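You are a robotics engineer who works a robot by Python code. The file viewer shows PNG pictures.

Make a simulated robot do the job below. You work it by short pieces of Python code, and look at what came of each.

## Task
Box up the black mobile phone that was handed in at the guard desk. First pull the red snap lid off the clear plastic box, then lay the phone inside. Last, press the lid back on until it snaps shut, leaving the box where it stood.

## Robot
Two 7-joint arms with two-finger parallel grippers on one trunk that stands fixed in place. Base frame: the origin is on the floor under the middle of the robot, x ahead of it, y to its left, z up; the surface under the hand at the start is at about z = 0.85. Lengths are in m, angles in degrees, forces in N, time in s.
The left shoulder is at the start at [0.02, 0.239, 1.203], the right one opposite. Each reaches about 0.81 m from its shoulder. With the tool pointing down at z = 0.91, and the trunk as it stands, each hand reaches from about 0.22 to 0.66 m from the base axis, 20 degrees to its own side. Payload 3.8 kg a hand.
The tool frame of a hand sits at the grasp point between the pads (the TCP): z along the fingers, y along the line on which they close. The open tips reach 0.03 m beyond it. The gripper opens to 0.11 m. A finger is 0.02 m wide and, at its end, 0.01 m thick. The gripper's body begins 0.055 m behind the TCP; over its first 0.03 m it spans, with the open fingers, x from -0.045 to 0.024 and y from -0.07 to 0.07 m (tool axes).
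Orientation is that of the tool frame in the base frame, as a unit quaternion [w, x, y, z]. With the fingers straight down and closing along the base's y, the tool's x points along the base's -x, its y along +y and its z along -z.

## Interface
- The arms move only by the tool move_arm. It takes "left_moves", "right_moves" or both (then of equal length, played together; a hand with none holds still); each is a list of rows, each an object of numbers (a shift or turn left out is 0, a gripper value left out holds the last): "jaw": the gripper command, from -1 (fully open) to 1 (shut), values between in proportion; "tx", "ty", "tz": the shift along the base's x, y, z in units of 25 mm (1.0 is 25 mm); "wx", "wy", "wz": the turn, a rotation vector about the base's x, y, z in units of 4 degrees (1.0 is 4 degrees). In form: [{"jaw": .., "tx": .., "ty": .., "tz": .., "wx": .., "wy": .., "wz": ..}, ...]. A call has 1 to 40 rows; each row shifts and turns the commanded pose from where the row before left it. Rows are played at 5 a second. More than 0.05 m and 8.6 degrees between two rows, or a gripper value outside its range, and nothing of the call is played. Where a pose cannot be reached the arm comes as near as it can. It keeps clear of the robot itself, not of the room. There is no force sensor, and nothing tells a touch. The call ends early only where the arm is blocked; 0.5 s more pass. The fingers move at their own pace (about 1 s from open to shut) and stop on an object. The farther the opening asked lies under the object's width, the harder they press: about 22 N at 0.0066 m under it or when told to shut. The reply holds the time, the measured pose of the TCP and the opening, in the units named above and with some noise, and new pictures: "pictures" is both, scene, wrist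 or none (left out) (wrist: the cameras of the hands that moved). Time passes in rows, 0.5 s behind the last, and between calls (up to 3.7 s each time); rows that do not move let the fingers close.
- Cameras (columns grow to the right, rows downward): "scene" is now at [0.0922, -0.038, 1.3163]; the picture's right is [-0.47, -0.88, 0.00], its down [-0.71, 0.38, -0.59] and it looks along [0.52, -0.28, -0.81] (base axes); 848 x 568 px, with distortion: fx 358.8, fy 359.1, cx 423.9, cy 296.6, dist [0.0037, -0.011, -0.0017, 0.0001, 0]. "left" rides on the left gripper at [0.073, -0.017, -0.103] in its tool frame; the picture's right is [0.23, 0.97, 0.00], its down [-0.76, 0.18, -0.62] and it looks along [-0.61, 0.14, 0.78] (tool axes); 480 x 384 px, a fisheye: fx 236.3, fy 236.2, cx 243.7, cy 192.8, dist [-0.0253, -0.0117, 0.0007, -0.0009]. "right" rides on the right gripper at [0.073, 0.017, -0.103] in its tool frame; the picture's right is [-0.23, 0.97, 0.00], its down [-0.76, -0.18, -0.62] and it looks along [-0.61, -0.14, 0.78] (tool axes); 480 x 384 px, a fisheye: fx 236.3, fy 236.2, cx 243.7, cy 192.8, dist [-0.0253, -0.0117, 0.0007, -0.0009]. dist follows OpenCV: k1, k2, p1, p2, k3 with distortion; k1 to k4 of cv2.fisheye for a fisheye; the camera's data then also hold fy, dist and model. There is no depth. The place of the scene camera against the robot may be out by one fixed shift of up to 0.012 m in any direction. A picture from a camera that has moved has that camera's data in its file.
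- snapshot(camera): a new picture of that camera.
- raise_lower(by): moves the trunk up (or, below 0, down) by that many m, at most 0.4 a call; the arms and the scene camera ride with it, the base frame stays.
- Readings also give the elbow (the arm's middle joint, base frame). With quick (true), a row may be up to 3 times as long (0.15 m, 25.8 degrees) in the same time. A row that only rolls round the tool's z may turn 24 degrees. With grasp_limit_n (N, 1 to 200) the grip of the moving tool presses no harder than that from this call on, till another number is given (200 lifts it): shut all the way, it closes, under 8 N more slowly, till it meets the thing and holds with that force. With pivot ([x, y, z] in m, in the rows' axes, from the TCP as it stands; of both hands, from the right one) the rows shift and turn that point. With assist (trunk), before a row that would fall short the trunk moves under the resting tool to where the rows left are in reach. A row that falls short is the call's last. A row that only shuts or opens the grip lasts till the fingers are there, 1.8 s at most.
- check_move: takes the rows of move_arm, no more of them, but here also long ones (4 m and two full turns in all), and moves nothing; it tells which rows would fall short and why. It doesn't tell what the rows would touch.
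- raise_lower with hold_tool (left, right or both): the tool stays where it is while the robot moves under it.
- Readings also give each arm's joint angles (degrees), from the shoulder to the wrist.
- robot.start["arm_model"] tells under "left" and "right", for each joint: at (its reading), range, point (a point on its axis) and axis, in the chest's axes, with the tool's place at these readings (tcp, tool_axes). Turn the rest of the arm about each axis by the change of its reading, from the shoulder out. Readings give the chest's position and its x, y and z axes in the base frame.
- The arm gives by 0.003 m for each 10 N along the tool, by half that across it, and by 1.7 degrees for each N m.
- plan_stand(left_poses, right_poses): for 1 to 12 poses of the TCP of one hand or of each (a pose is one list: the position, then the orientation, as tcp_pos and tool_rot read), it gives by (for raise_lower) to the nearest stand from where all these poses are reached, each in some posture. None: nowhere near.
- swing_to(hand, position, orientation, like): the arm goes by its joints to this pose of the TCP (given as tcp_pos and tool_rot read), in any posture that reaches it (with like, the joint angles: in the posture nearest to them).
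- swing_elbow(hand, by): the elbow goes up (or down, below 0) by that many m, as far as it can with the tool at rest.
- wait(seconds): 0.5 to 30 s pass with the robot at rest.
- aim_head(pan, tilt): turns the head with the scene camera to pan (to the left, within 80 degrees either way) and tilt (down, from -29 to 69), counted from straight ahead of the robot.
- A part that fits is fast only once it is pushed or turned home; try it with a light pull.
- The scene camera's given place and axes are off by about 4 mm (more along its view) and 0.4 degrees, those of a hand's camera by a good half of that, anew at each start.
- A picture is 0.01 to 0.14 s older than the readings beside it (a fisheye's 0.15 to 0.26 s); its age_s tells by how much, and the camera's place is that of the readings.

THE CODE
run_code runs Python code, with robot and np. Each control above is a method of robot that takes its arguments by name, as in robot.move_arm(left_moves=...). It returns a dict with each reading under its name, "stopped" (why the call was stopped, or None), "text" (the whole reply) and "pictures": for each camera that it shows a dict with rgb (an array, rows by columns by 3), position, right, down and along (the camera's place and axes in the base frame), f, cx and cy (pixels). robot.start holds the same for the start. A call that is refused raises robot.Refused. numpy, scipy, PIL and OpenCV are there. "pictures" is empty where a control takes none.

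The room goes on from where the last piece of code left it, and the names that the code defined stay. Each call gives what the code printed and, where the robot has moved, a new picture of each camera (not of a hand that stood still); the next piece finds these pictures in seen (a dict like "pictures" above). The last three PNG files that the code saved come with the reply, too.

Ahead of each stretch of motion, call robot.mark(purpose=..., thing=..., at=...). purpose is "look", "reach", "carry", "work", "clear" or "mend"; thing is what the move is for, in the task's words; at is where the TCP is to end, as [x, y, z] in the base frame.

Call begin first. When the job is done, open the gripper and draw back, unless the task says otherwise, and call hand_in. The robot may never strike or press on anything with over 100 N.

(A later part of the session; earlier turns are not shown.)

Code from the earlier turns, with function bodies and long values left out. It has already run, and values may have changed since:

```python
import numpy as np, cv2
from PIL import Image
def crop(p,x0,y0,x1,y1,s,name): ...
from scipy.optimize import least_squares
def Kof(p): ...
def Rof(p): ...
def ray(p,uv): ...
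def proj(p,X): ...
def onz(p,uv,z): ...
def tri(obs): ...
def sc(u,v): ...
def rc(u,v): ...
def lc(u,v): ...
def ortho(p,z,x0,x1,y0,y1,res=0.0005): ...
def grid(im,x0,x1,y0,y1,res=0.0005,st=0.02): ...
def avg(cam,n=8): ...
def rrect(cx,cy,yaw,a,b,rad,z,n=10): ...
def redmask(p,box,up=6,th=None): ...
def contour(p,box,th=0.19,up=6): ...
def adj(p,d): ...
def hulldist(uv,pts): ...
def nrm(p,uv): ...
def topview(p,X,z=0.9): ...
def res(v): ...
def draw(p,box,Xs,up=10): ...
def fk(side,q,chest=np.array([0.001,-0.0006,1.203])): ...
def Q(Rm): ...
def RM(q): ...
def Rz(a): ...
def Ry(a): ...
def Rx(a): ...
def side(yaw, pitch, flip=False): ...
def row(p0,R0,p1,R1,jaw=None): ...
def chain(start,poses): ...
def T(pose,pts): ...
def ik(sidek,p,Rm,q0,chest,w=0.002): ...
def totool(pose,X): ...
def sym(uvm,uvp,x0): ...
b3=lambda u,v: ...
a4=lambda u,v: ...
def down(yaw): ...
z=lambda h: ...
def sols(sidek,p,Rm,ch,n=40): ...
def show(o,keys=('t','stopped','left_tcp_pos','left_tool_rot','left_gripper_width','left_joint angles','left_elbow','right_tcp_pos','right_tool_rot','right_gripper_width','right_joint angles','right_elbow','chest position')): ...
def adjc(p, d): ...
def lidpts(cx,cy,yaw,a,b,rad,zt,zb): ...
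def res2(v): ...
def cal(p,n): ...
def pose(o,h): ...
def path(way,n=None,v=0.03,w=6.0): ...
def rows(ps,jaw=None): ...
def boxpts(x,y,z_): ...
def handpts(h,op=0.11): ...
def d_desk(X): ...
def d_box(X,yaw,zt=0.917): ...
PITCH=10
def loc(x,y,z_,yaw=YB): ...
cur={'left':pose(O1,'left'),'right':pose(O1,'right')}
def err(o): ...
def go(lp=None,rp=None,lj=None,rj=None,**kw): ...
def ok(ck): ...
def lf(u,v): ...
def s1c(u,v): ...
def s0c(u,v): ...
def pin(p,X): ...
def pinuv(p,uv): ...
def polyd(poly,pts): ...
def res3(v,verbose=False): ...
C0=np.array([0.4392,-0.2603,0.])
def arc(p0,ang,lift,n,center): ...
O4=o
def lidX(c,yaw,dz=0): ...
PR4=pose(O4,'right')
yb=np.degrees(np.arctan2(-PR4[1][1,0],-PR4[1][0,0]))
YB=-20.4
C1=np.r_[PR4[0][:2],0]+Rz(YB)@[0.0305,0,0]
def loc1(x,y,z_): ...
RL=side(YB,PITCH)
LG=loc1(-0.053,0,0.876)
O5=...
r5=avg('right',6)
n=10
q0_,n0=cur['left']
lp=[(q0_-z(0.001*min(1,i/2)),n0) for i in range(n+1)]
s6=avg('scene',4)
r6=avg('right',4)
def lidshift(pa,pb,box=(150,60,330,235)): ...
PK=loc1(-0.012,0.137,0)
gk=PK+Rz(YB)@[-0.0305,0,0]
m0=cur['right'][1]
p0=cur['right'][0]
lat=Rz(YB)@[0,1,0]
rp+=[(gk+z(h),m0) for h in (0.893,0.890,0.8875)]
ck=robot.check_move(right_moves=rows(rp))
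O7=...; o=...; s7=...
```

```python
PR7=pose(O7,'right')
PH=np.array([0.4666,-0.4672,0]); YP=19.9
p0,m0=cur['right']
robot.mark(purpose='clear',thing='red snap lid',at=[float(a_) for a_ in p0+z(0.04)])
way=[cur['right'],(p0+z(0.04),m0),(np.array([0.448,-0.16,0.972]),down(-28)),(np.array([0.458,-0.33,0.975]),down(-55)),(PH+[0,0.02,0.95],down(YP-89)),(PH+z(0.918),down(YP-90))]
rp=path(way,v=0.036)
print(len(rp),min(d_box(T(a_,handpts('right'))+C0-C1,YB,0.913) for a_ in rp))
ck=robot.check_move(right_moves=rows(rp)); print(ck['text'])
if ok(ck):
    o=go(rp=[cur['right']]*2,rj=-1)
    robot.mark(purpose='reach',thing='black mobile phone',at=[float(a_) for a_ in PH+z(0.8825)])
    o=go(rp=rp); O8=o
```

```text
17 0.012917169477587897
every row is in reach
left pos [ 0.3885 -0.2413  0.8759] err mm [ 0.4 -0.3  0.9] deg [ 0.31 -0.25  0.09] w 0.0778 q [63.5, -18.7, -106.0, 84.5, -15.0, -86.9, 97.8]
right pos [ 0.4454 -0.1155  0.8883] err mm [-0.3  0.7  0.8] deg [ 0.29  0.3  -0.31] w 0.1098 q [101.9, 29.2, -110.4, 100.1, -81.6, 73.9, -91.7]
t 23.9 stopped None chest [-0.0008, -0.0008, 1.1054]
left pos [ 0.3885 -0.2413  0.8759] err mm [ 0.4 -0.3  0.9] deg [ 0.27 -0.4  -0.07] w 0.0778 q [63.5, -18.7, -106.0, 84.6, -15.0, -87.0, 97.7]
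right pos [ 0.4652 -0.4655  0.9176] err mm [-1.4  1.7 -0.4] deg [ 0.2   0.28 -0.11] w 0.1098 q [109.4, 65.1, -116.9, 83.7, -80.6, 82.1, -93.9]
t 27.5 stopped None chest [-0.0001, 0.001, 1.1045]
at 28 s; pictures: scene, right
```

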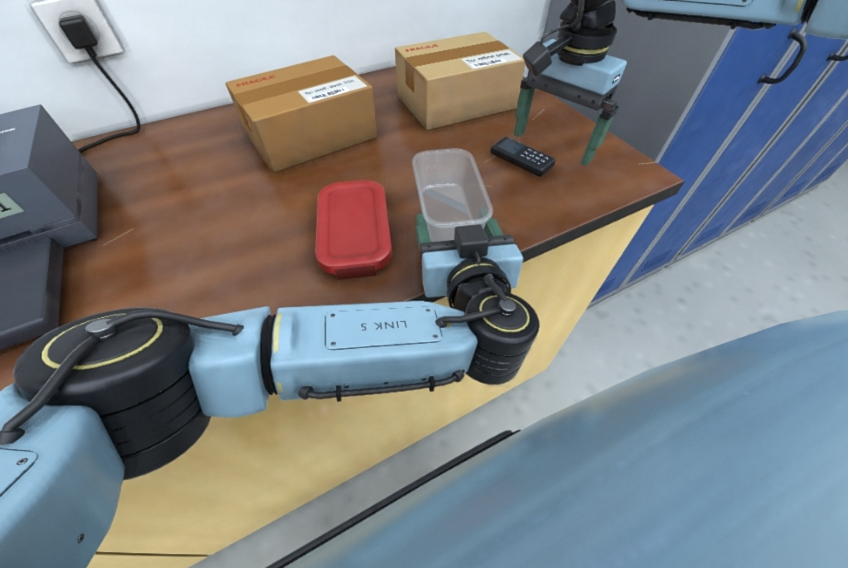

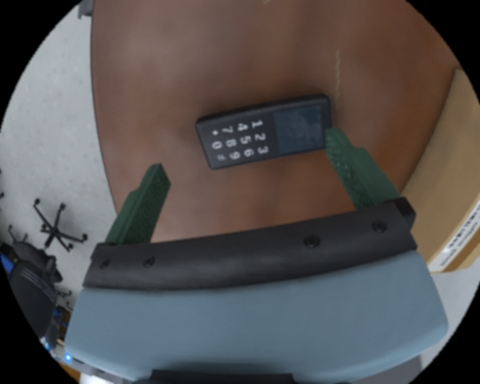

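```python
s8=avg('scene',6); r8=avg('right',6)
bx=(0.38,0.58,-0.53,-0.35)
ims=[grid(ortho(cal(p,nm),0.862,*bx,0.0004),*bx,0.0004,0.02) for p,nm in ((s7,'scene'),(s8,'scene'),(r8,'right'))]
Image.fromarray(np.hstack(ims)).save('a.png')
crop(r8,180,80,350,185,7,'b.png')
crop(s8,300,130,570,290,5,'c.png')
```

```text
at 28 s; pictures: a.png, b.png, c.png
```

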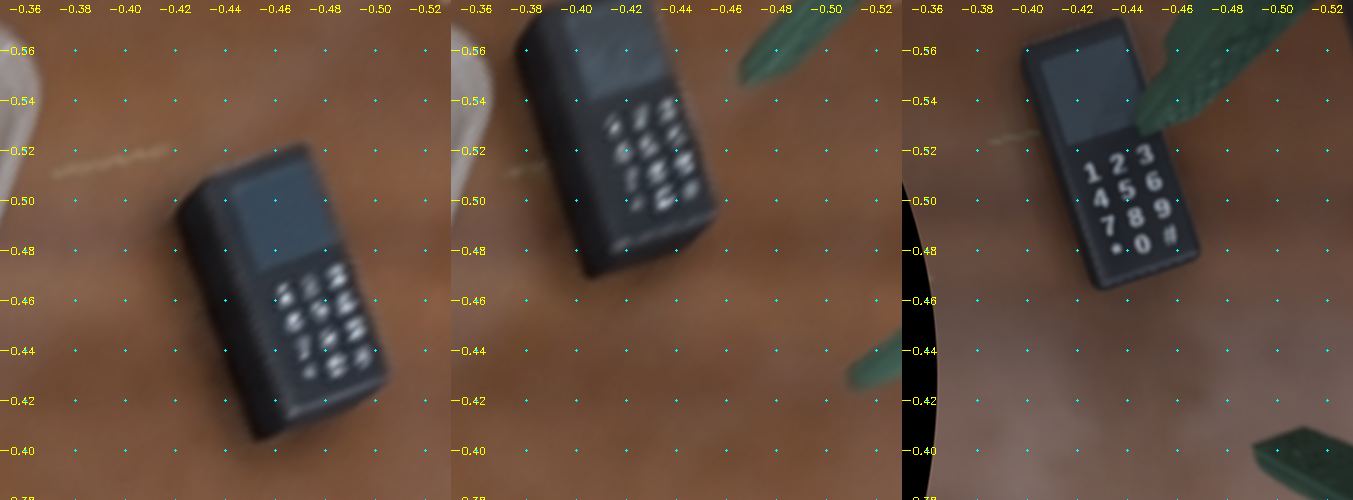

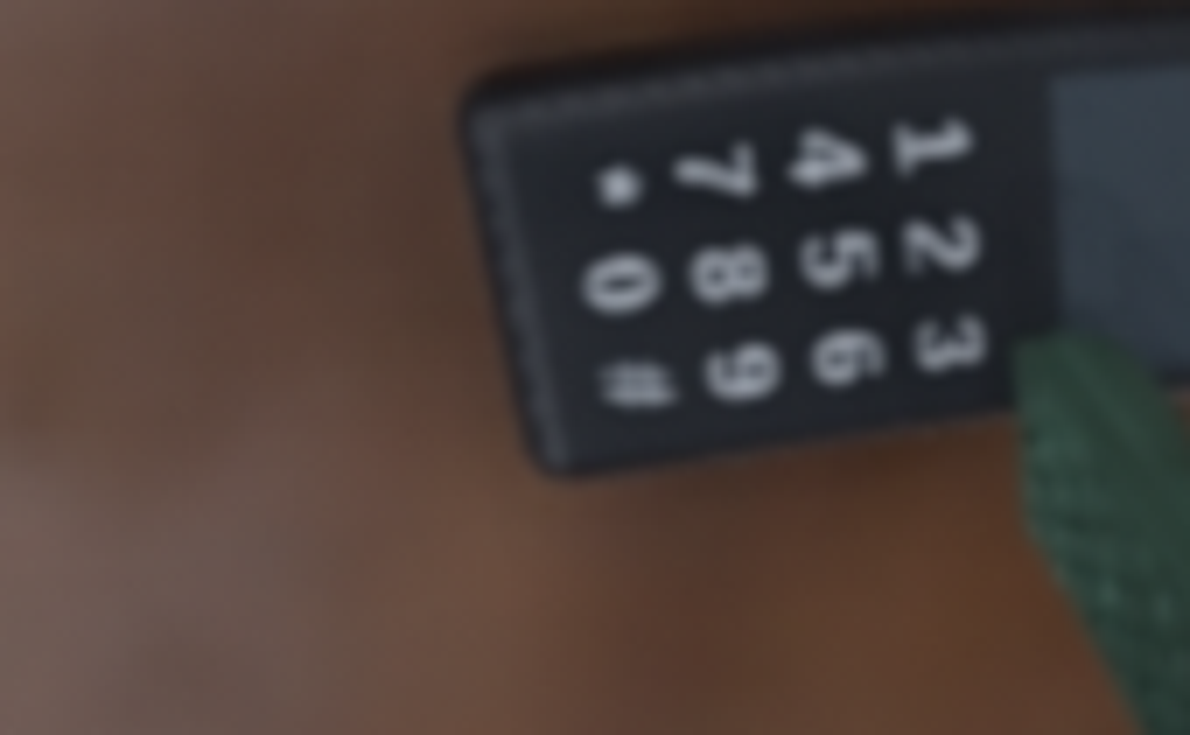

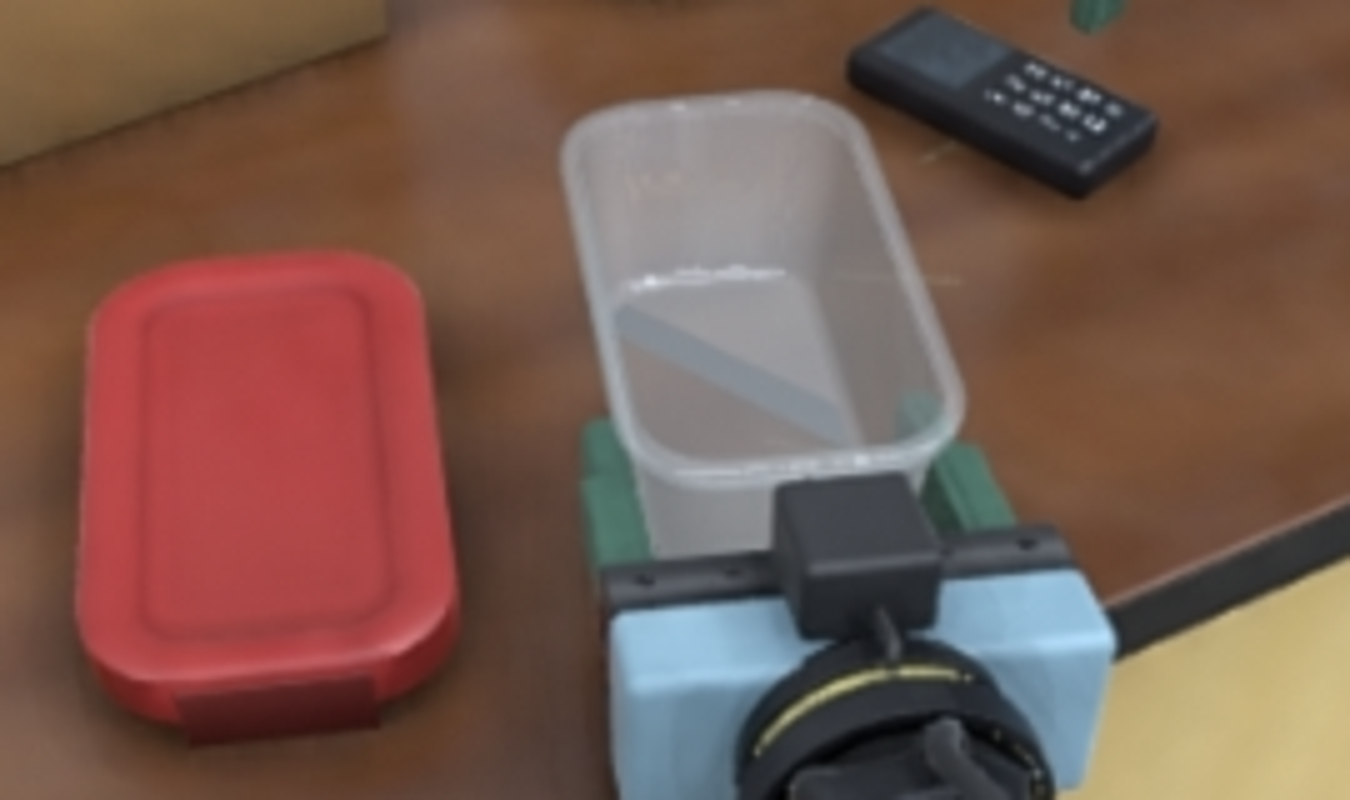

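```python
def phone_scene(p):
    g_=p['rgb'].astype(float); m=((g_.max(2)<95)&(g_[...,2]>=g_[...,0]-3)).astype(np.uint8)
    mm=np.zeros_like(m); mm[105:215,455:620]=m[105:215,455:620]
    n_,lab,st,ce=cv2.connectedComponentsWithStats(mm); i=1+st[1:,4].argmax(); return st[i],ce[i]
print('seen',phone_scene(seen['scene']),'O8',phone_scene(O8['pictures']['scene']) if 'scene' in O8['pictures'] else None,'s7',phone_scene(s7),'s8',phone_scene(s8))
for i in range(4):
    a_=robot.snapshot(camera='scene')['pictures']['scene']; b_=robot.snapshot(camera='right')['pictures']['right']
    print(phone_scene(a_),a_['age_s'],a_['position'],b_['position'],b_['age_s'])
Image.fromarray(a_['rgb']).save('a.png'); Image.fromarray(b_['rgb']).resize((960,768)).save('b.png')
```

```text
seen (array([ 493,  138,   61,   37, 1019], dtype=int32), array([522.0824, 155.4298])) O8 None s7 (array([ 515,  144,   65,   37, 1054], dtype=int32), array([545.2979, 161.7562])) s8 (array([570, 105,  50,  60, 969], dtype=int32), array([597.7368, 123.6429]))
(array([570, 105,  50,  60, 963], dtype=int32), array([597.6075, 123.5763])) 0.104 [ 0.092  -0.0379  1.2174] [ 0.4581 -0.3918  1.0216] 0.257
(array([570, 105,  50,  60, 964], dtype=int32), array([597.5747, 123.6234])) 0.104 [ 0.092  -0.0379  1.2174] [ 0.4581 -0.3918  1.0216] 0.257
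(array([570, 105,  50,  60, 954], dtype=int32), array([597.5252, 123.6006])) 0.104 [ 0.092  -0.0379  1.2174] [ 0.4581 -0.3918  1.0216] 0.257
(array([471, 133,  60,  35, 935], dtype=int32), array([499.6246, 149.4888])) 0.104 [ 0.092  -0.0379  1.2174] [ 0.4581 -0.3918  1.0216] 0.257
at 28 s; pictures: a.png, b.png
```

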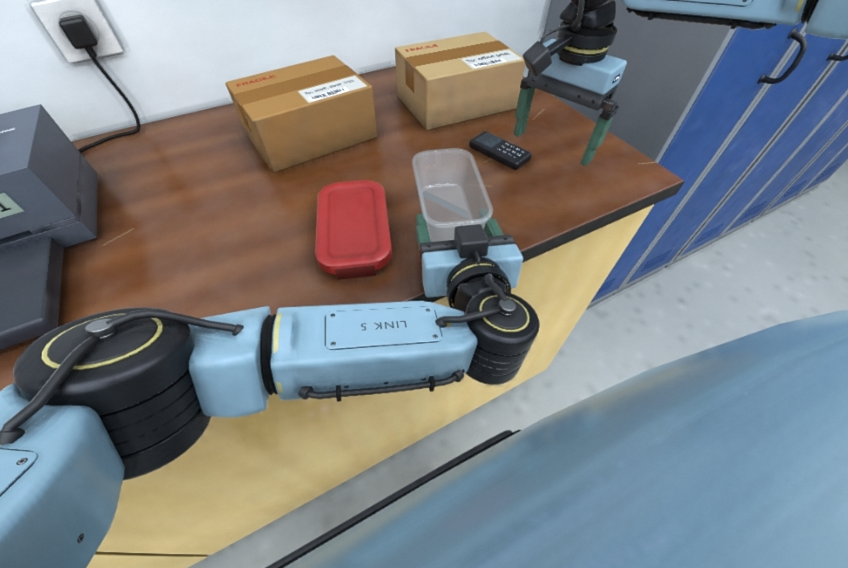

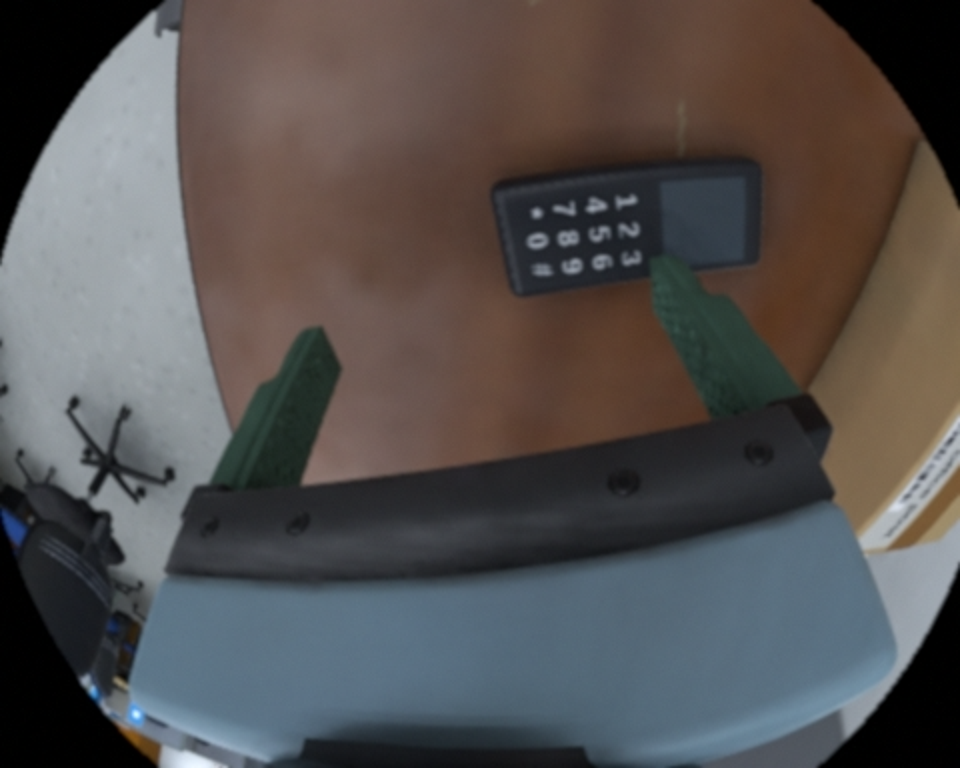

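```python
o=robot.wait(seconds=1.0); err(o)
s9=avg('scene',6); r9=avg('right',6)
bx=(0.42,0.68,-0.53,-0.28)
ims=[grid(ortho(cal(p,nm),0.862,*bx,0.0004),*bx,0.0004,0.02) for p,nm in ((s9,'scene'),(r9,'right'))]
Image.fromarray(np.hstack(ims)).save('a.png')
```

```text
left pos [ 0.3885 -0.2413  0.8759] err mm [ 0.4 -0.3  0.9] deg [ 0.28 -0.41  0.09] w 0.0778 q [63.5, -18.7, -106.0, 84.6, -15.0, -87.0, 97.7]
right pos [ 0.4662 -0.4662  0.9181] err mm [-0.4  1.   0.1] deg [ 0.23  0.12 -0.11] w 0.1098 q [109.5, 65.2, -116.9, 83.7, -80.6, 82.1, -93.9]
t 28.8 stopped None chest [-0.0001, 0.001, 1.1045]
at 29 s; pictures: scene, a.png
```

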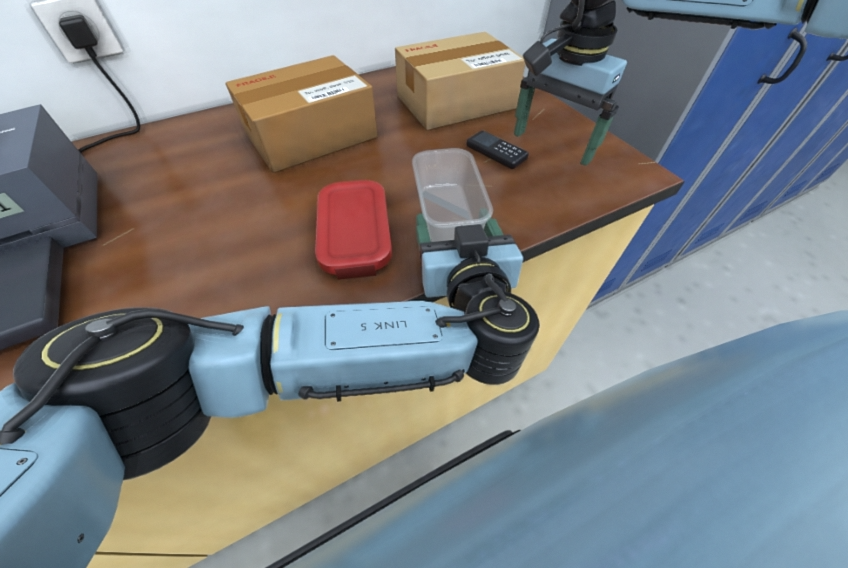

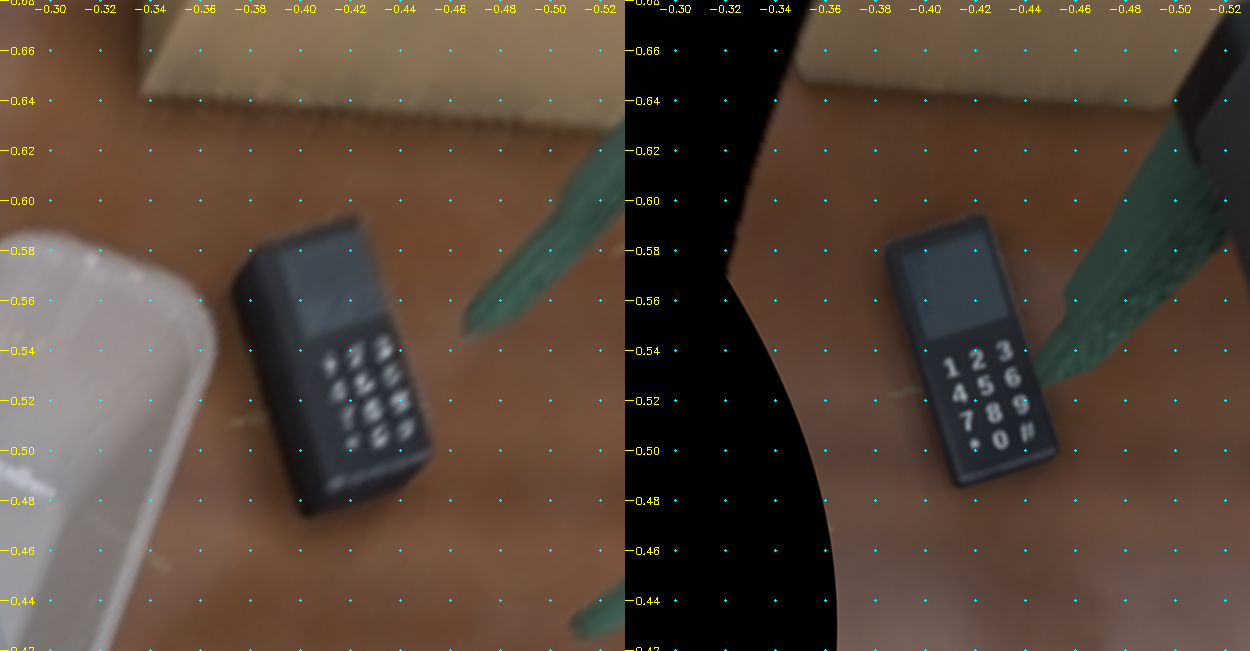

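```python
O9=o
def phone_fit(p,c,z_=0.861,res=0.0002):
    bx=(c[0]-0.07,c[0]+0.07,c[1]-0.05,c[1]+0.05)
    im=ortho(p,z_,*bx,res).astype(float)
    f=cv2.GaussianBlur(im[...,0]-im[...,2],(0,0),1)
    green=(im[...,1]-im[...,2]>2)&(im[...,1]-im[...,0]>6)
    m=((f<7)&~green).astype(np.uint8); m=cv2.morphologyEx(m,cv2.MORPH_OPEN,np.ones((25,25),np.uint8))
    cs_,_=cv2.findContours(m,cv2.RETR_EXTERNAL,cv2.CHAIN_APPROX_NONE); cc=max(cs_,key=cv2.contourArea)
    rect=cv2.minAreaRect(cc); P=cv2.boxPoints(rect); W=np.c_[bx[1]-P[:,1]*res,bx[3]-P[:,0]*res]
    e=[W[1]-W[0],W[2]-W[1]]; e.sort(key=lambda a:-np.linalg.norm(a)); ax=e[0]*np.sign(e[0][0])
    out=im.astype(np.uint8).copy(); cv2.polylines(out,[P.round().astype(np.int32)],True,(0,255,0),1)
    return W.mean(0),np.degrees(np.arctan2(ax[1],ax[0])),[np.linalg.norm(a) for a in e],out
c_,y_,d_,im=phone_fit(cal(r9,'right'),(0.54,-0.418)); print(c_,y_,d_)
Image.fromarray(im).save('a.png')
Xs=[rrect(C1[0],C1[1],YB,0.082,0.0455,0.026,0.910),rrect(C1[0],C1[1],YB,0.076,0.0395,0.02,0.910),rrect(C1[0],C1[1],YB,0.070,0.034,0.018,0.853)]
Image.fromarray(draw(cal(s9,'scene'),(400,135,510,255),Xs,9)).save('b.png')
PK1=np.r_[PR7[0][:2],0]+Rz(YB)@[0.0305,0,0]
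Image.fromarray(draw(cal(s9,'scene'),(300,170,410,290),lidX(PK1,YB,-0.040),9)).save('c.png')
```

```text
[ 0.5401 -0.4188] 16.985548 [np.float32(0.10318526), np.float32(0.04592425)]
at 29 s; pictures: a.png, b.png, c.png
```

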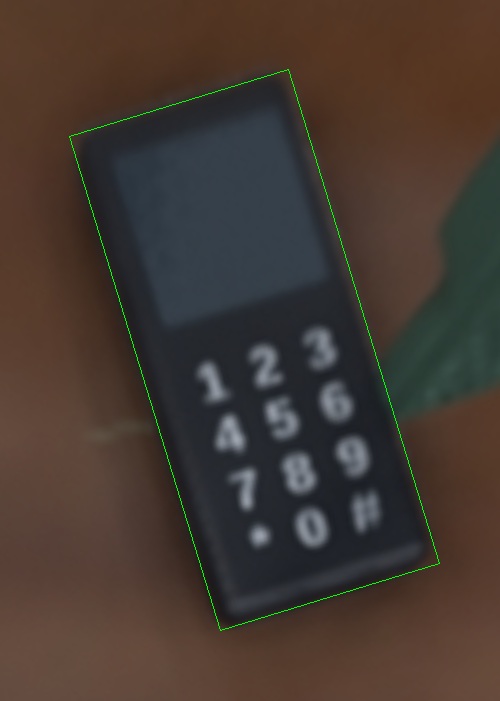

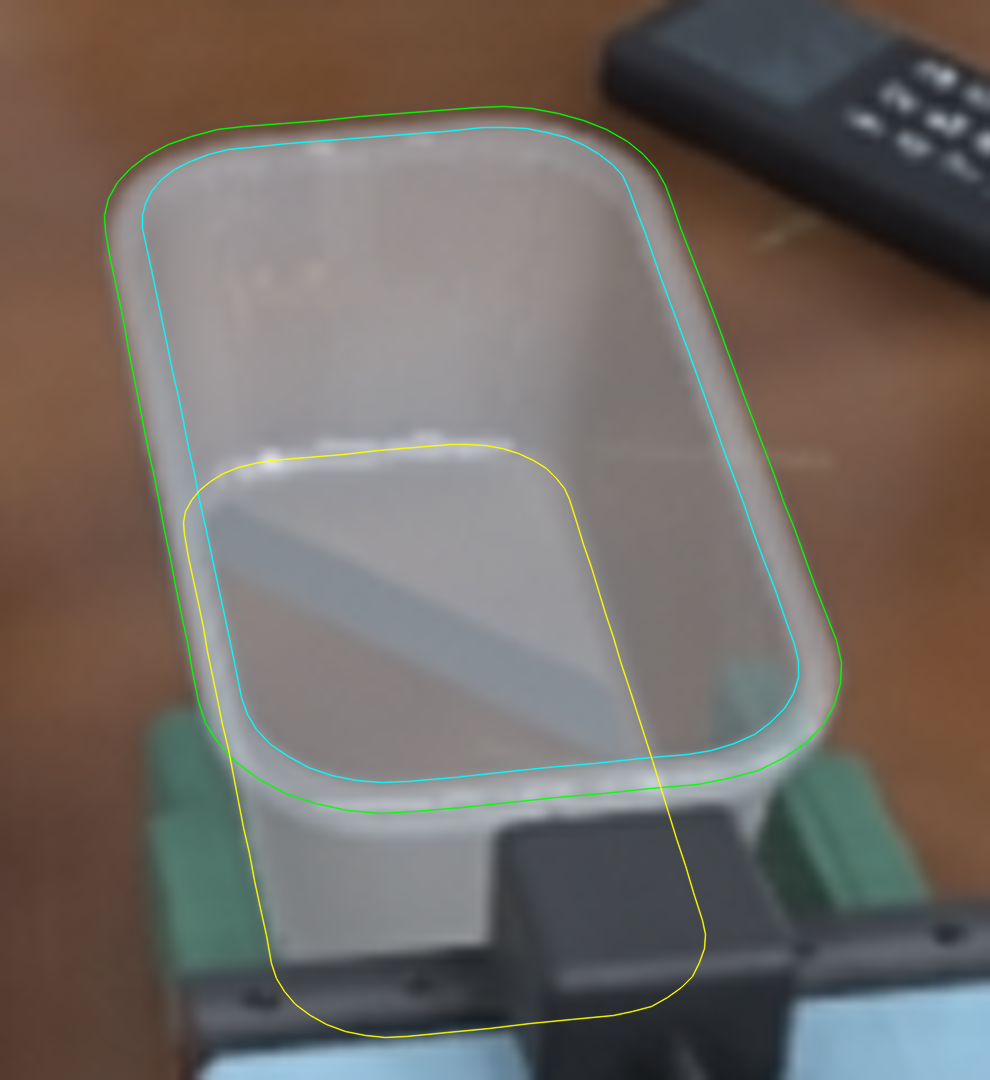

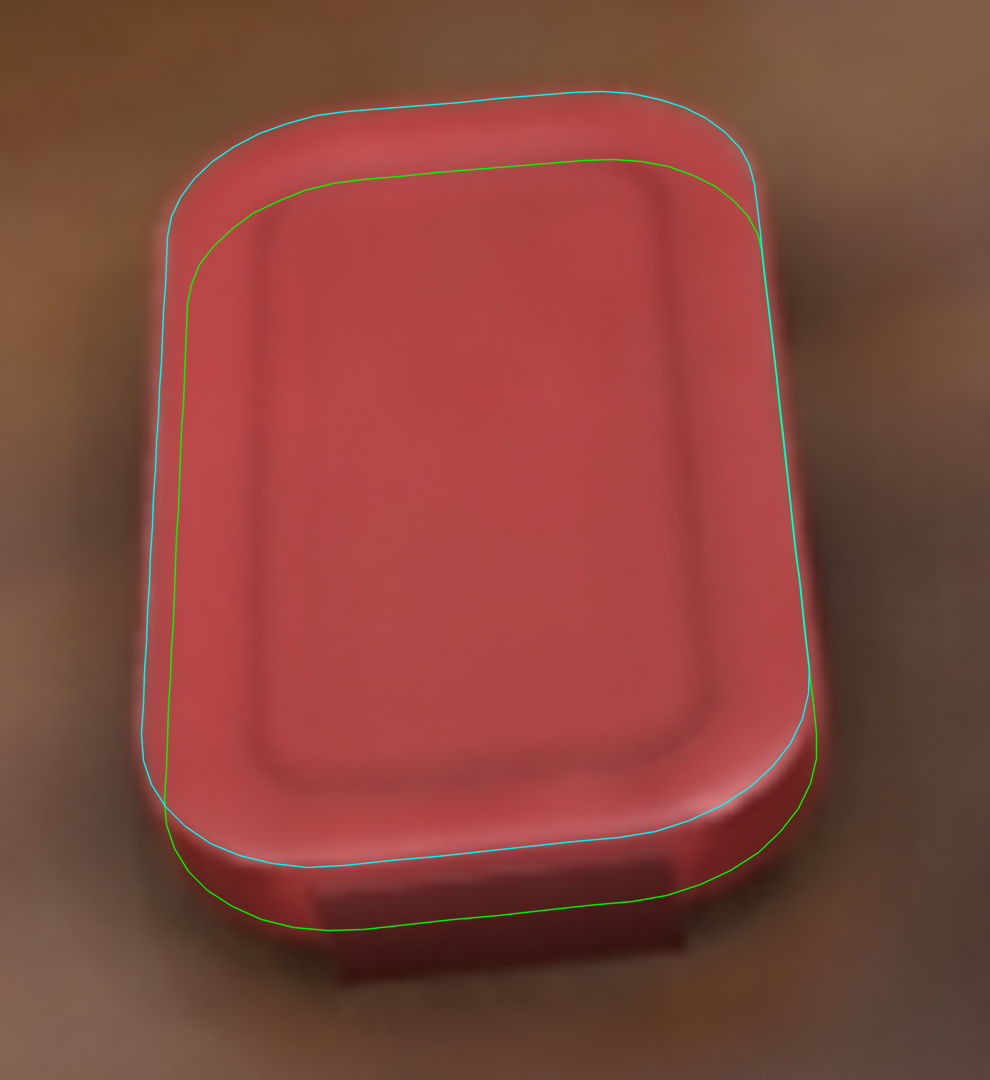

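```python
PH=np.array([0.5399,-0.4190,0]); YP=17.0
rp=path([cur['right'],(PH+[-0.012,-0.008,0.912],down(YP-90)),(PH+z(0.899),down(YP-90))],v=0.022)
ck=robot.check_move(right_moves=rows(rp)); print(ck['text'],len(rp))
if ok(ck):
    robot.mark(purpose='reach',thing='black mobile phone',at=[float(a_) for a_ in PH+z(0.8825)])
    o=go(rp=rp); O10=o
    r10=avg('right',6); s10=avg('scene',4); PR10=pose(o,'right')
    p=cal(r10,'right')
    c_,y_,d_,im=phone_fit(p,PH,0.860); print(c_,y_,d_, 'in tool',totool(PR10,np.r_[c_,0.86]))
    f_=[T(PR10,[[-.01,sy*.055,h],[.01,sy*.055,h],[.01,sy*.065,h],[-.01,sy*.065,h]]) for sy in (1,-1) for h in (0.03,0.04)]
    Image.fromarray(draw(p,(130,90,370,230),f_,5)).save('a.png'); Image.fromarray(im).save('b.png')
```

```text
every row is in reach 8
left pos [ 0.3884 -0.2414  0.8759] err mm [ 0.3 -0.4  0.9] deg [ 0.28 -0.41  0.09] w 0.0778 q [63.5, -18.7, -106.0, 84.6, -15.0, -87.0, 97.7]
right pos [ 0.5386 -0.4183  0.8991] err mm [-1.3  0.7  0.1] deg [ 0.2   0.28 -0.17] w 0.1098 q [101.4, 49.2, -114.0, 66.6, -76.5, 79.3, -92.4]
t 30.7 stopped None chest [-0.0001, 0.001, 1.1045]
[ 0.5411 -0.4155] 17.7004350508074 [np.float64(0.10216966324733504), np.float64(0.04681001678803345)] in tool [0.0018 0.0033 0.0391]
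at 31 s; pictures: scene, right, a.png, b.png
```

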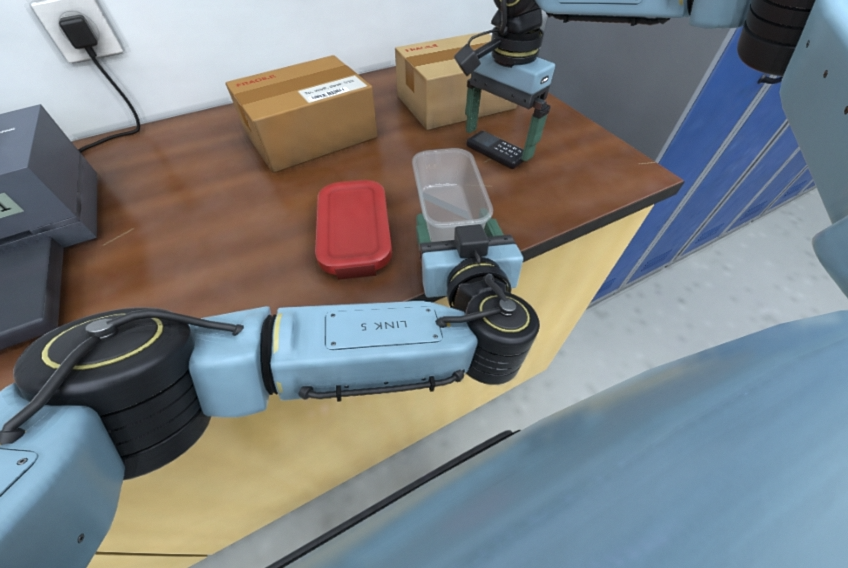

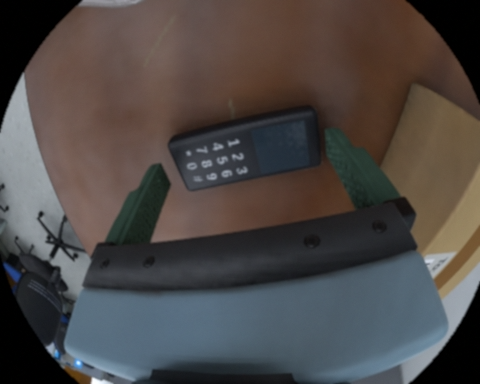

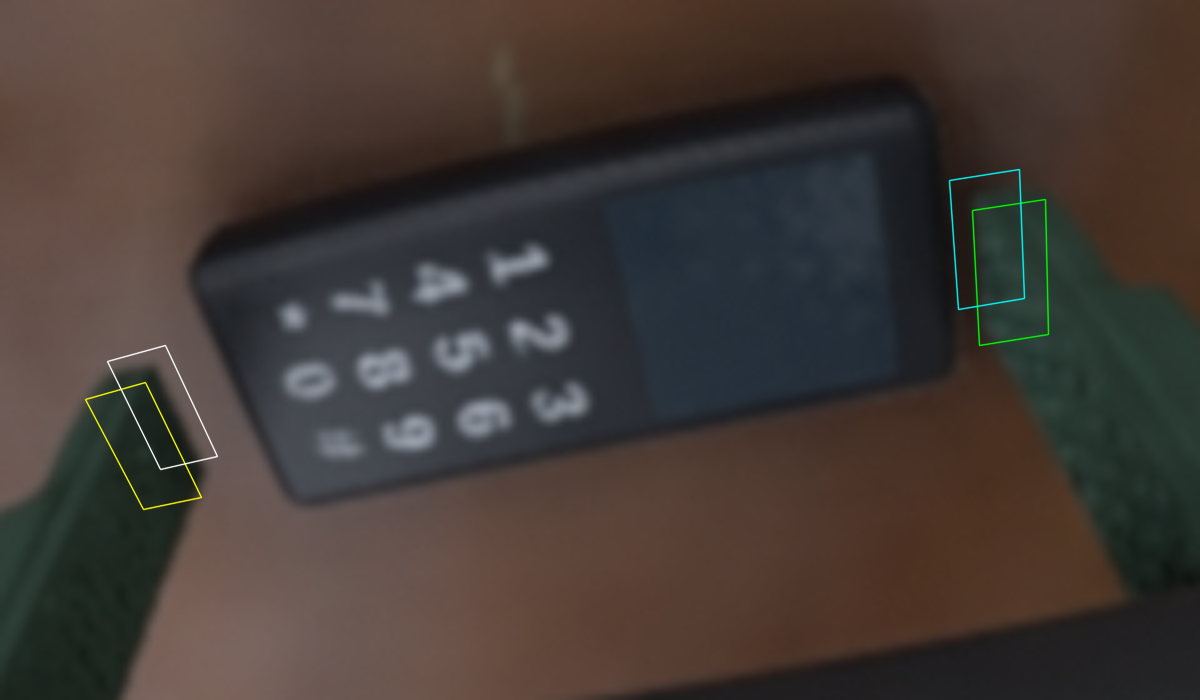

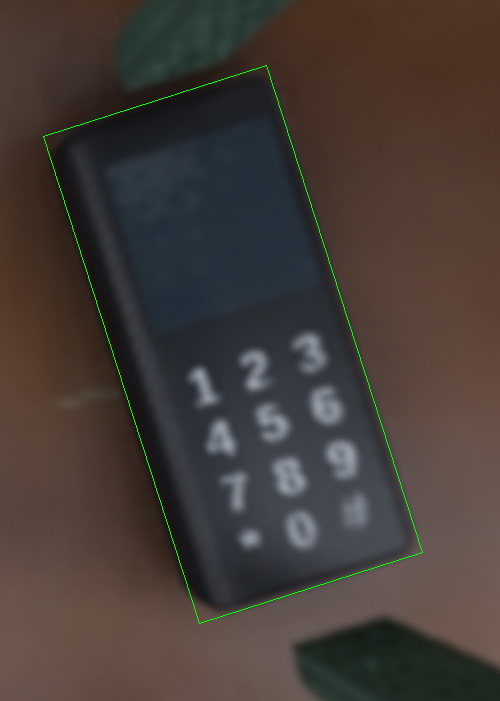

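```python
PH=np.array([0.5413,-0.4178,0]); YP=17.6; m=down(YP-90)
rp=[cur['right'],(PH+z(0.896),m),(PH+z(0.892),m),(PH+z(0.887),m),(PH+z(0.8835),m),(PH+z(0.8828),m)]
robot.mark(purpose='reach',thing='black mobile phone',at=[float(a_) for a_ in PH+z(0.8828)])
o=go(rp=rp+[rp[-1]]*2,rj=[-1]*6+[1]); O11=o
```

```text
left pos [ 0.3884 -0.2414  0.8759] err mm [ 0.3 -0.4  0.9] deg [ 0.28 -0.41  0.09] w 0.0778 q [63.5, -18.7, -106.0, 84.6, -15.1, -87.0, 97.7]
right pos [ 0.5403 -0.4169  0.8816] err mm [-1.   0.9 -1.2] deg [ 0.36  0.3  -0.19] w 0.1042 q [99.4, 48.7, -113.9, 65.8, -76.8, 77.6, -93.0]
t 33.0 stopped None chest [-0.0001, 0.001, 1.1045]
at 33 s; pictures: scene, right
```

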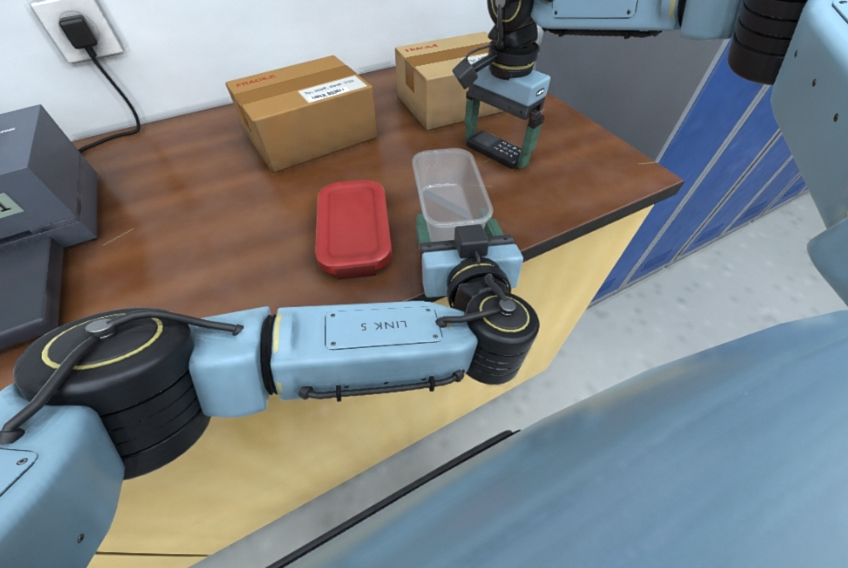

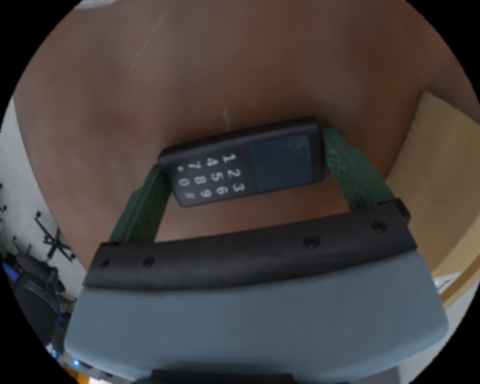

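```python
r11=avg('right',3)
mB=down(YB-90)
rp=path([cur['right'],(PH+[-0.002,0.002,0.925],down(YP-92)),(PH+[-0.03,0.045,0.962],down(YP-102)),(C1+[0.015,-0.025,0.964],down(YB-86)),(C1+z(0.950),mB)],v=0.028)
ph=boxpts((-.023,.023),(-.053,.053),(0.02,0.032))
print(len(rp),[round(d_box(T(a_,np.vstack([handpts('right'),ph]))+C0-C1,YB,0.911),3) for a_ in rp])
ck=robot.check_move(right_moves=rows(rp)+chain(rp[-1],[(C1+z(0.884),mB)])); print(ck['text'])
if ok(ck):
    robot.mark(purpose='carry',thing='black mobile phone (into the box)',at=[float(a_) for a_ in C1+z(0.885)])
    o=go(rp=rp); O12=o
    r12=avg('right',6); s12=avg('scene',6); PR12=pose(o,'right')
    Xs=[rrect(C1[0],C1[1],YB,0.082,0.0455,0.026,0.909),rrect(C1[0],C1[1],YB,0.076,0.0395,0.02,0.909),rrect(C1[0],C1[1],YB,0.070,0.034,0.018,0.853)]
    Image.fromarray(draw(cal(r12,'right'),(100,50,400,250),Xs,4)).save('a.png')
    Image.fromarray(draw(cal(r12,'right'),(100,50,400,250),[],4)).save('b.png')
    Image.fromarray(draw(cal(s12,'scene'),(400,115,520,255),Xs[:2],7)).save('c.png')
```

```text
13 [np.float64(0.058), np.float64(0.065), np.float64(0.079), np.float64(0.075), np.float64(0.059), np.float64(0.038), np.float64(0.023), np.float64(0.02), np.float64(0.021), np.float64(0.021), np.float64(0.019), np.float64(0.01), np.float64(0.007)]
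every row is in reach
left pos [ 0.3885 -0.2415  0.8759] err mm [ 0.4 -0.5  0.9] deg [ 0.28 -0.41  0.09] w 0.0778 q [63.6, -18.7, -105.9, 84.7, -15.0, -87.0, 97.6]
right pos [ 0.4362 -0.2608  0.9503] err mm [-1.6 -1.4  0.3] deg [ 0.22 -0.12  0.04] w 0.1042 q [115.0, 50.7, -116.1, 106.4, -76.7, 79.5, -18.6]
t 35.9 stopped None chest [0.0004, -0.0006, 1.1037]
at 36 s; pictures: scene, right, a.png, b.png, c.png
```

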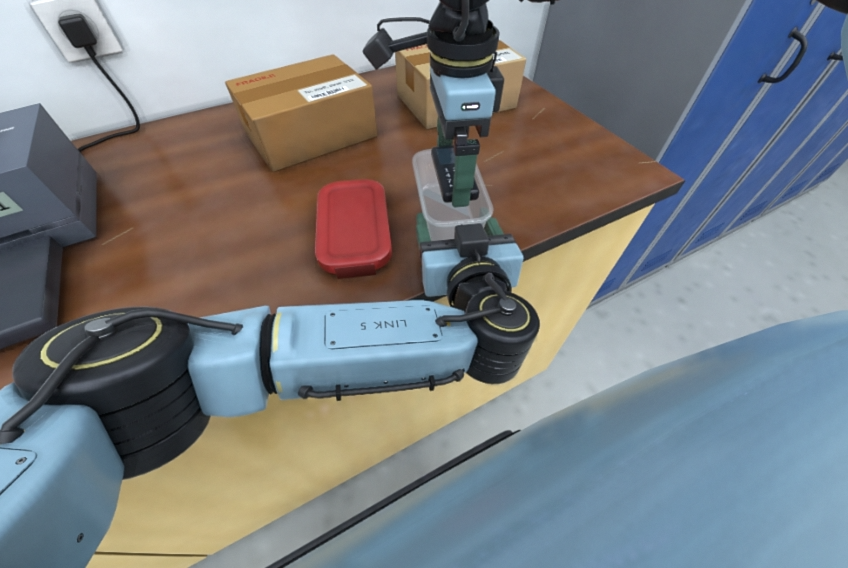

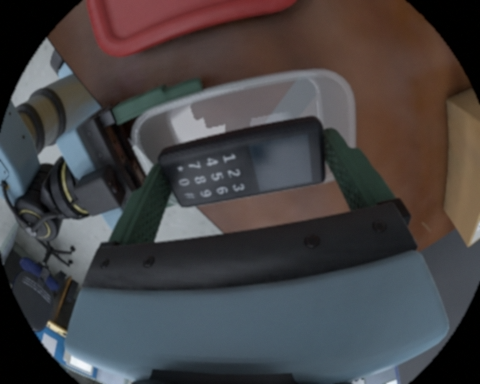

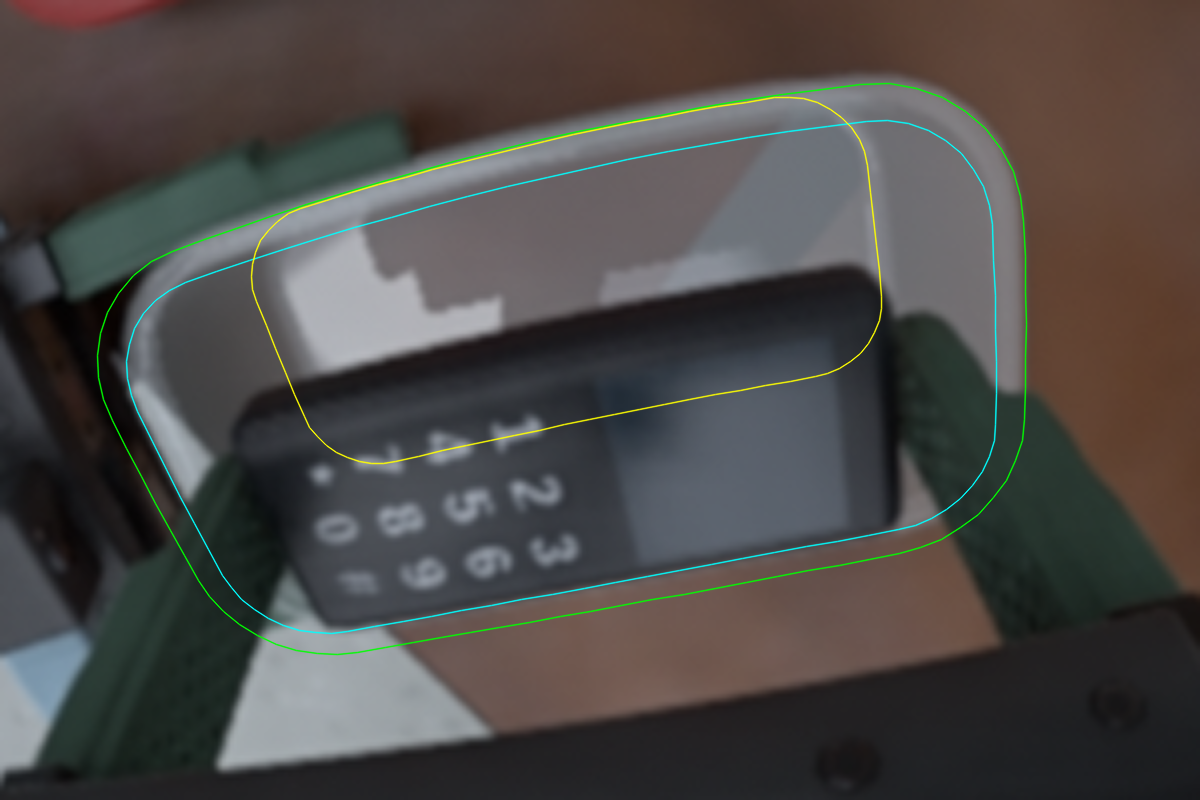

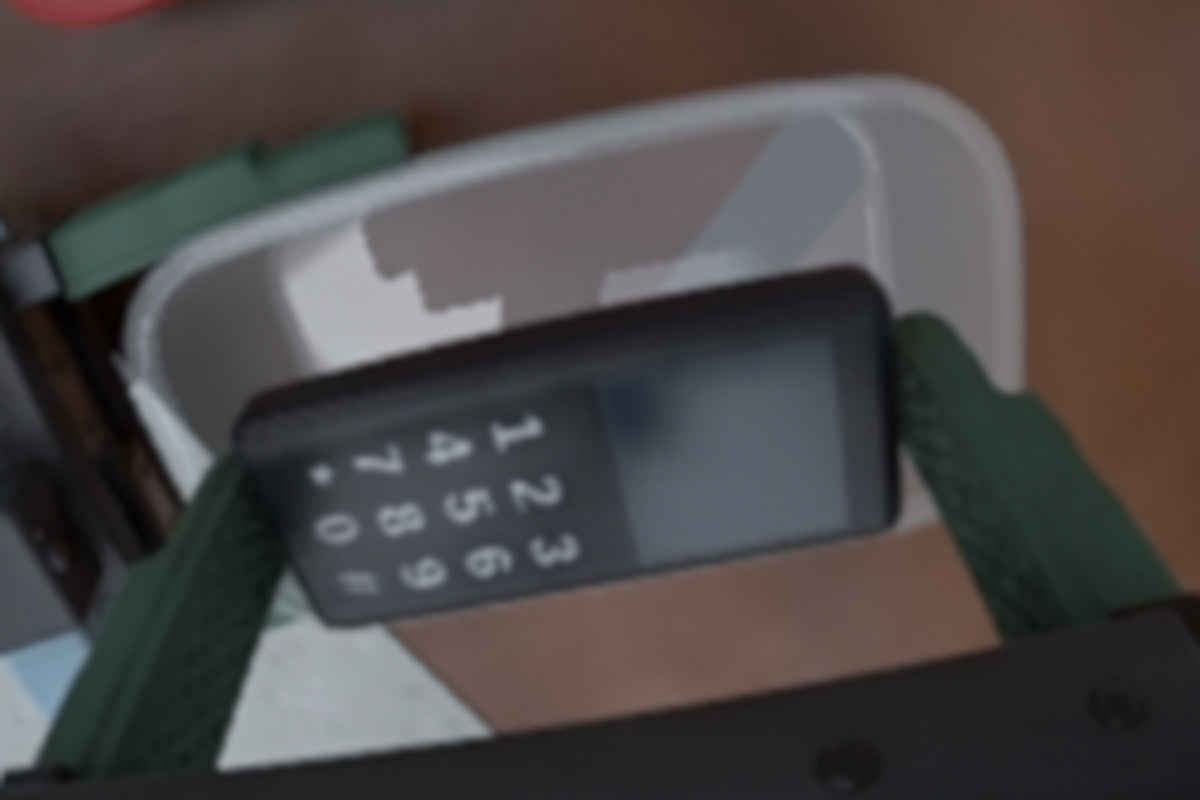

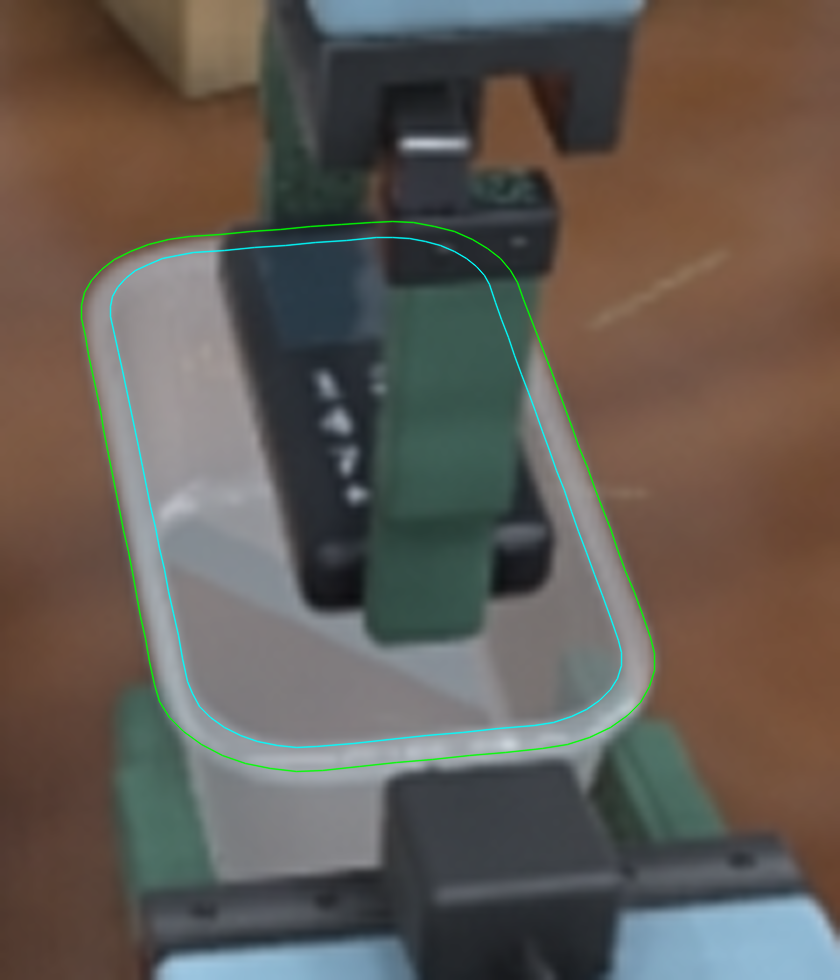

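```python
def un(pts,x0,y0,k): return (np.array(pts,float)+.5)/k-.5+[x0,y0]
rim_r=un([(125,345),(131,310),(160,265),(200,238),(300,200),(420,163),(560,125),(700,95),(820,76),(880,73),(940,90),(990,135),(1018,200),(1025,280),(1025,380),(920,528),(133,385)],100,50,4)
rim_s=un([(110,225),(130,175),(180,145),(240,133),(370,124),(500,118),(580,128),(640,160),(670,210),(750,430),(835,650),(835,700),(790,765),(720,805),(490,826),(380,832),(290,815),(230,770),(200,690),(155,460)],400,135,9)
pr,ps_=cal(r12,'right'),cal(s9,'scene')
def rimres(v):
    c=C1+Rz(YB)@[v[0],v[1],0]
    X=np.vstack([rrect(c[0],c[1],YB+v[2],v[3],v[4],v[5],v[6]),rrect(c[0],c[1],YB+v[2],v[3],v[4],v[5],v[6]-v[7])])
    return np.r_[hulldist(topview(pr,X),onz(pr,rim_r,0.9)[:,:2])/0.0007,hulldist(topview(ps_,X),onz(ps_,rim_s,0.9)[:,:2])/0.0012,(v[7]-0.004)/0.002,(v[3]-v[4]-0.0364)/0.001]
f=least_squares(rimres,[0,0,0,.081,.045,.026,.908,.004],x_scale=[.001,.001,1]+[.001]*5); print(f.x,f.fun.round(1))
RIM=f.x
bx=(0.34,0.54,-0.34,-0.18)
ims=[grid(ortho(p,RIM[6],*bx,0.0003),*bx,0.0003,0.02) for p in (ps_,pr)]
c=C1+Rz(YB)@[RIM[0],RIM[1],0]; X=rrect(c[0],c[1],YB+RIM[2],*RIM[3:7])
for im in ims: cv2.polylines(im,[np.c_[(bx[3]-X[:,1])/0.0003,(bx[1]-X[:,0])/0.0003].round().astype(np.int32)],True,(0,255,0),1)
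Image.fromarray(np.hstack(ims)).save('a.png')
```

```text
[0.0031 0.0002 0.9103 0.0799 0.045  0.0256 0.9074 0.0062] [-0.2  0.4  1.   0.5  0.6  0.3  0.5  0.5  0.3 -0.1  0.1 -1.  -0.8 -0.2 -0.7 -3.2 -1.7 -1.2  0.3  1.1  1.3  0.6 -0.1  1.1  1.7  1.7  0.6  0.6  1.2
  0.2  1.1  0.1 -0.5 -0.3 -0.6 -0.7 -1.5  1.1 -1.6]
at 36 s; pictures: a.png
```

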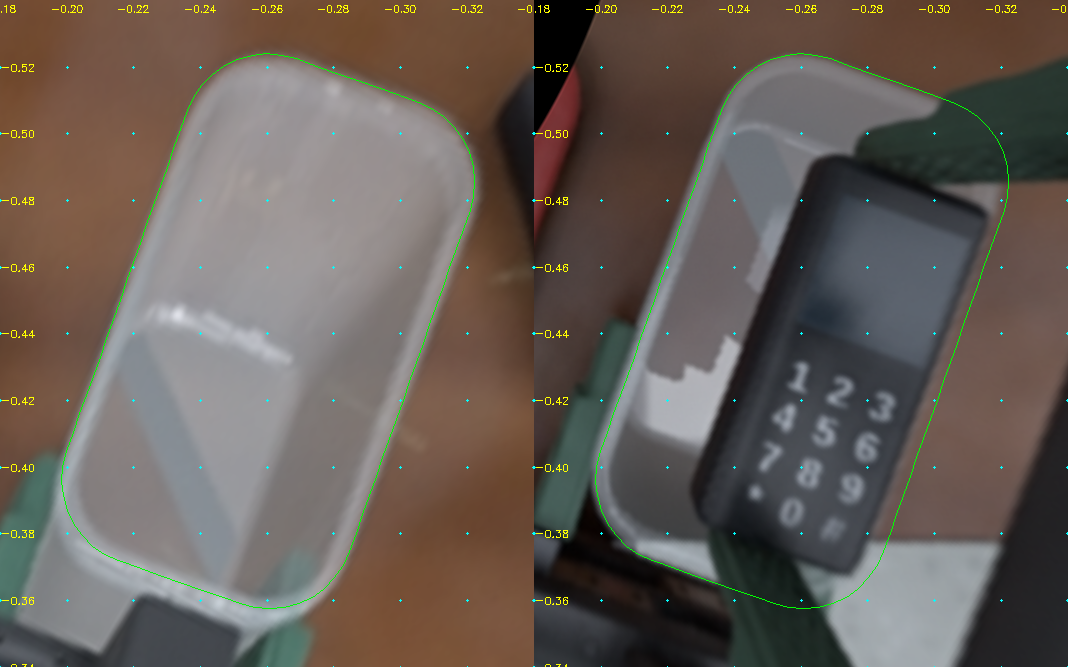

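```python
CB=C1+Rz(YB)@[0.003,0.0003,0]
cmd=CB+[0.0008,0.0004,0]
rp=path([cur['right'],(cmd+z(0.935),mB),(cmd+z(0.892),mB)],n=6)+[(cmd+z(0.887),mB),(cmd+z(0.8845),mB),(cmd+z(0.8835),mB)]
robot.mark(purpose='carry',thing='black mobile phone (into the box)',at=[float(a_) for a_ in CB+z(0.884)])
o=go(rp=rp); O13=o
r13=avg('right',4); s13=avg('scene',4)
crop(r13,60,50,420,260,3,'a.png'); crop(s13,400,115,520,255,7,'b.png')
```

```text
left pos [ 0.3884 -0.2414  0.8758] err mm [ 0.3 -0.4  0.8] deg [ 0.28 -0.41  0.09] w 0.0778 q [63.5, -18.7, -106.0, 84.5, -15.1, -86.9, 97.8]
right pos [ 0.4411 -0.2602  0.8858] err mm [-0.4 -0.4  2.3] deg [ 0.35  0.1  -0.54] w 0.1042 q [108.1, 49.5, -119.2, 105.5, -82.2, 72.2, -17.3]
t 37.8 stopped None chest [-0.0007, -0.0002, 1.1056]
at 38 s; pictures: scene, right, a.png, b.png
```

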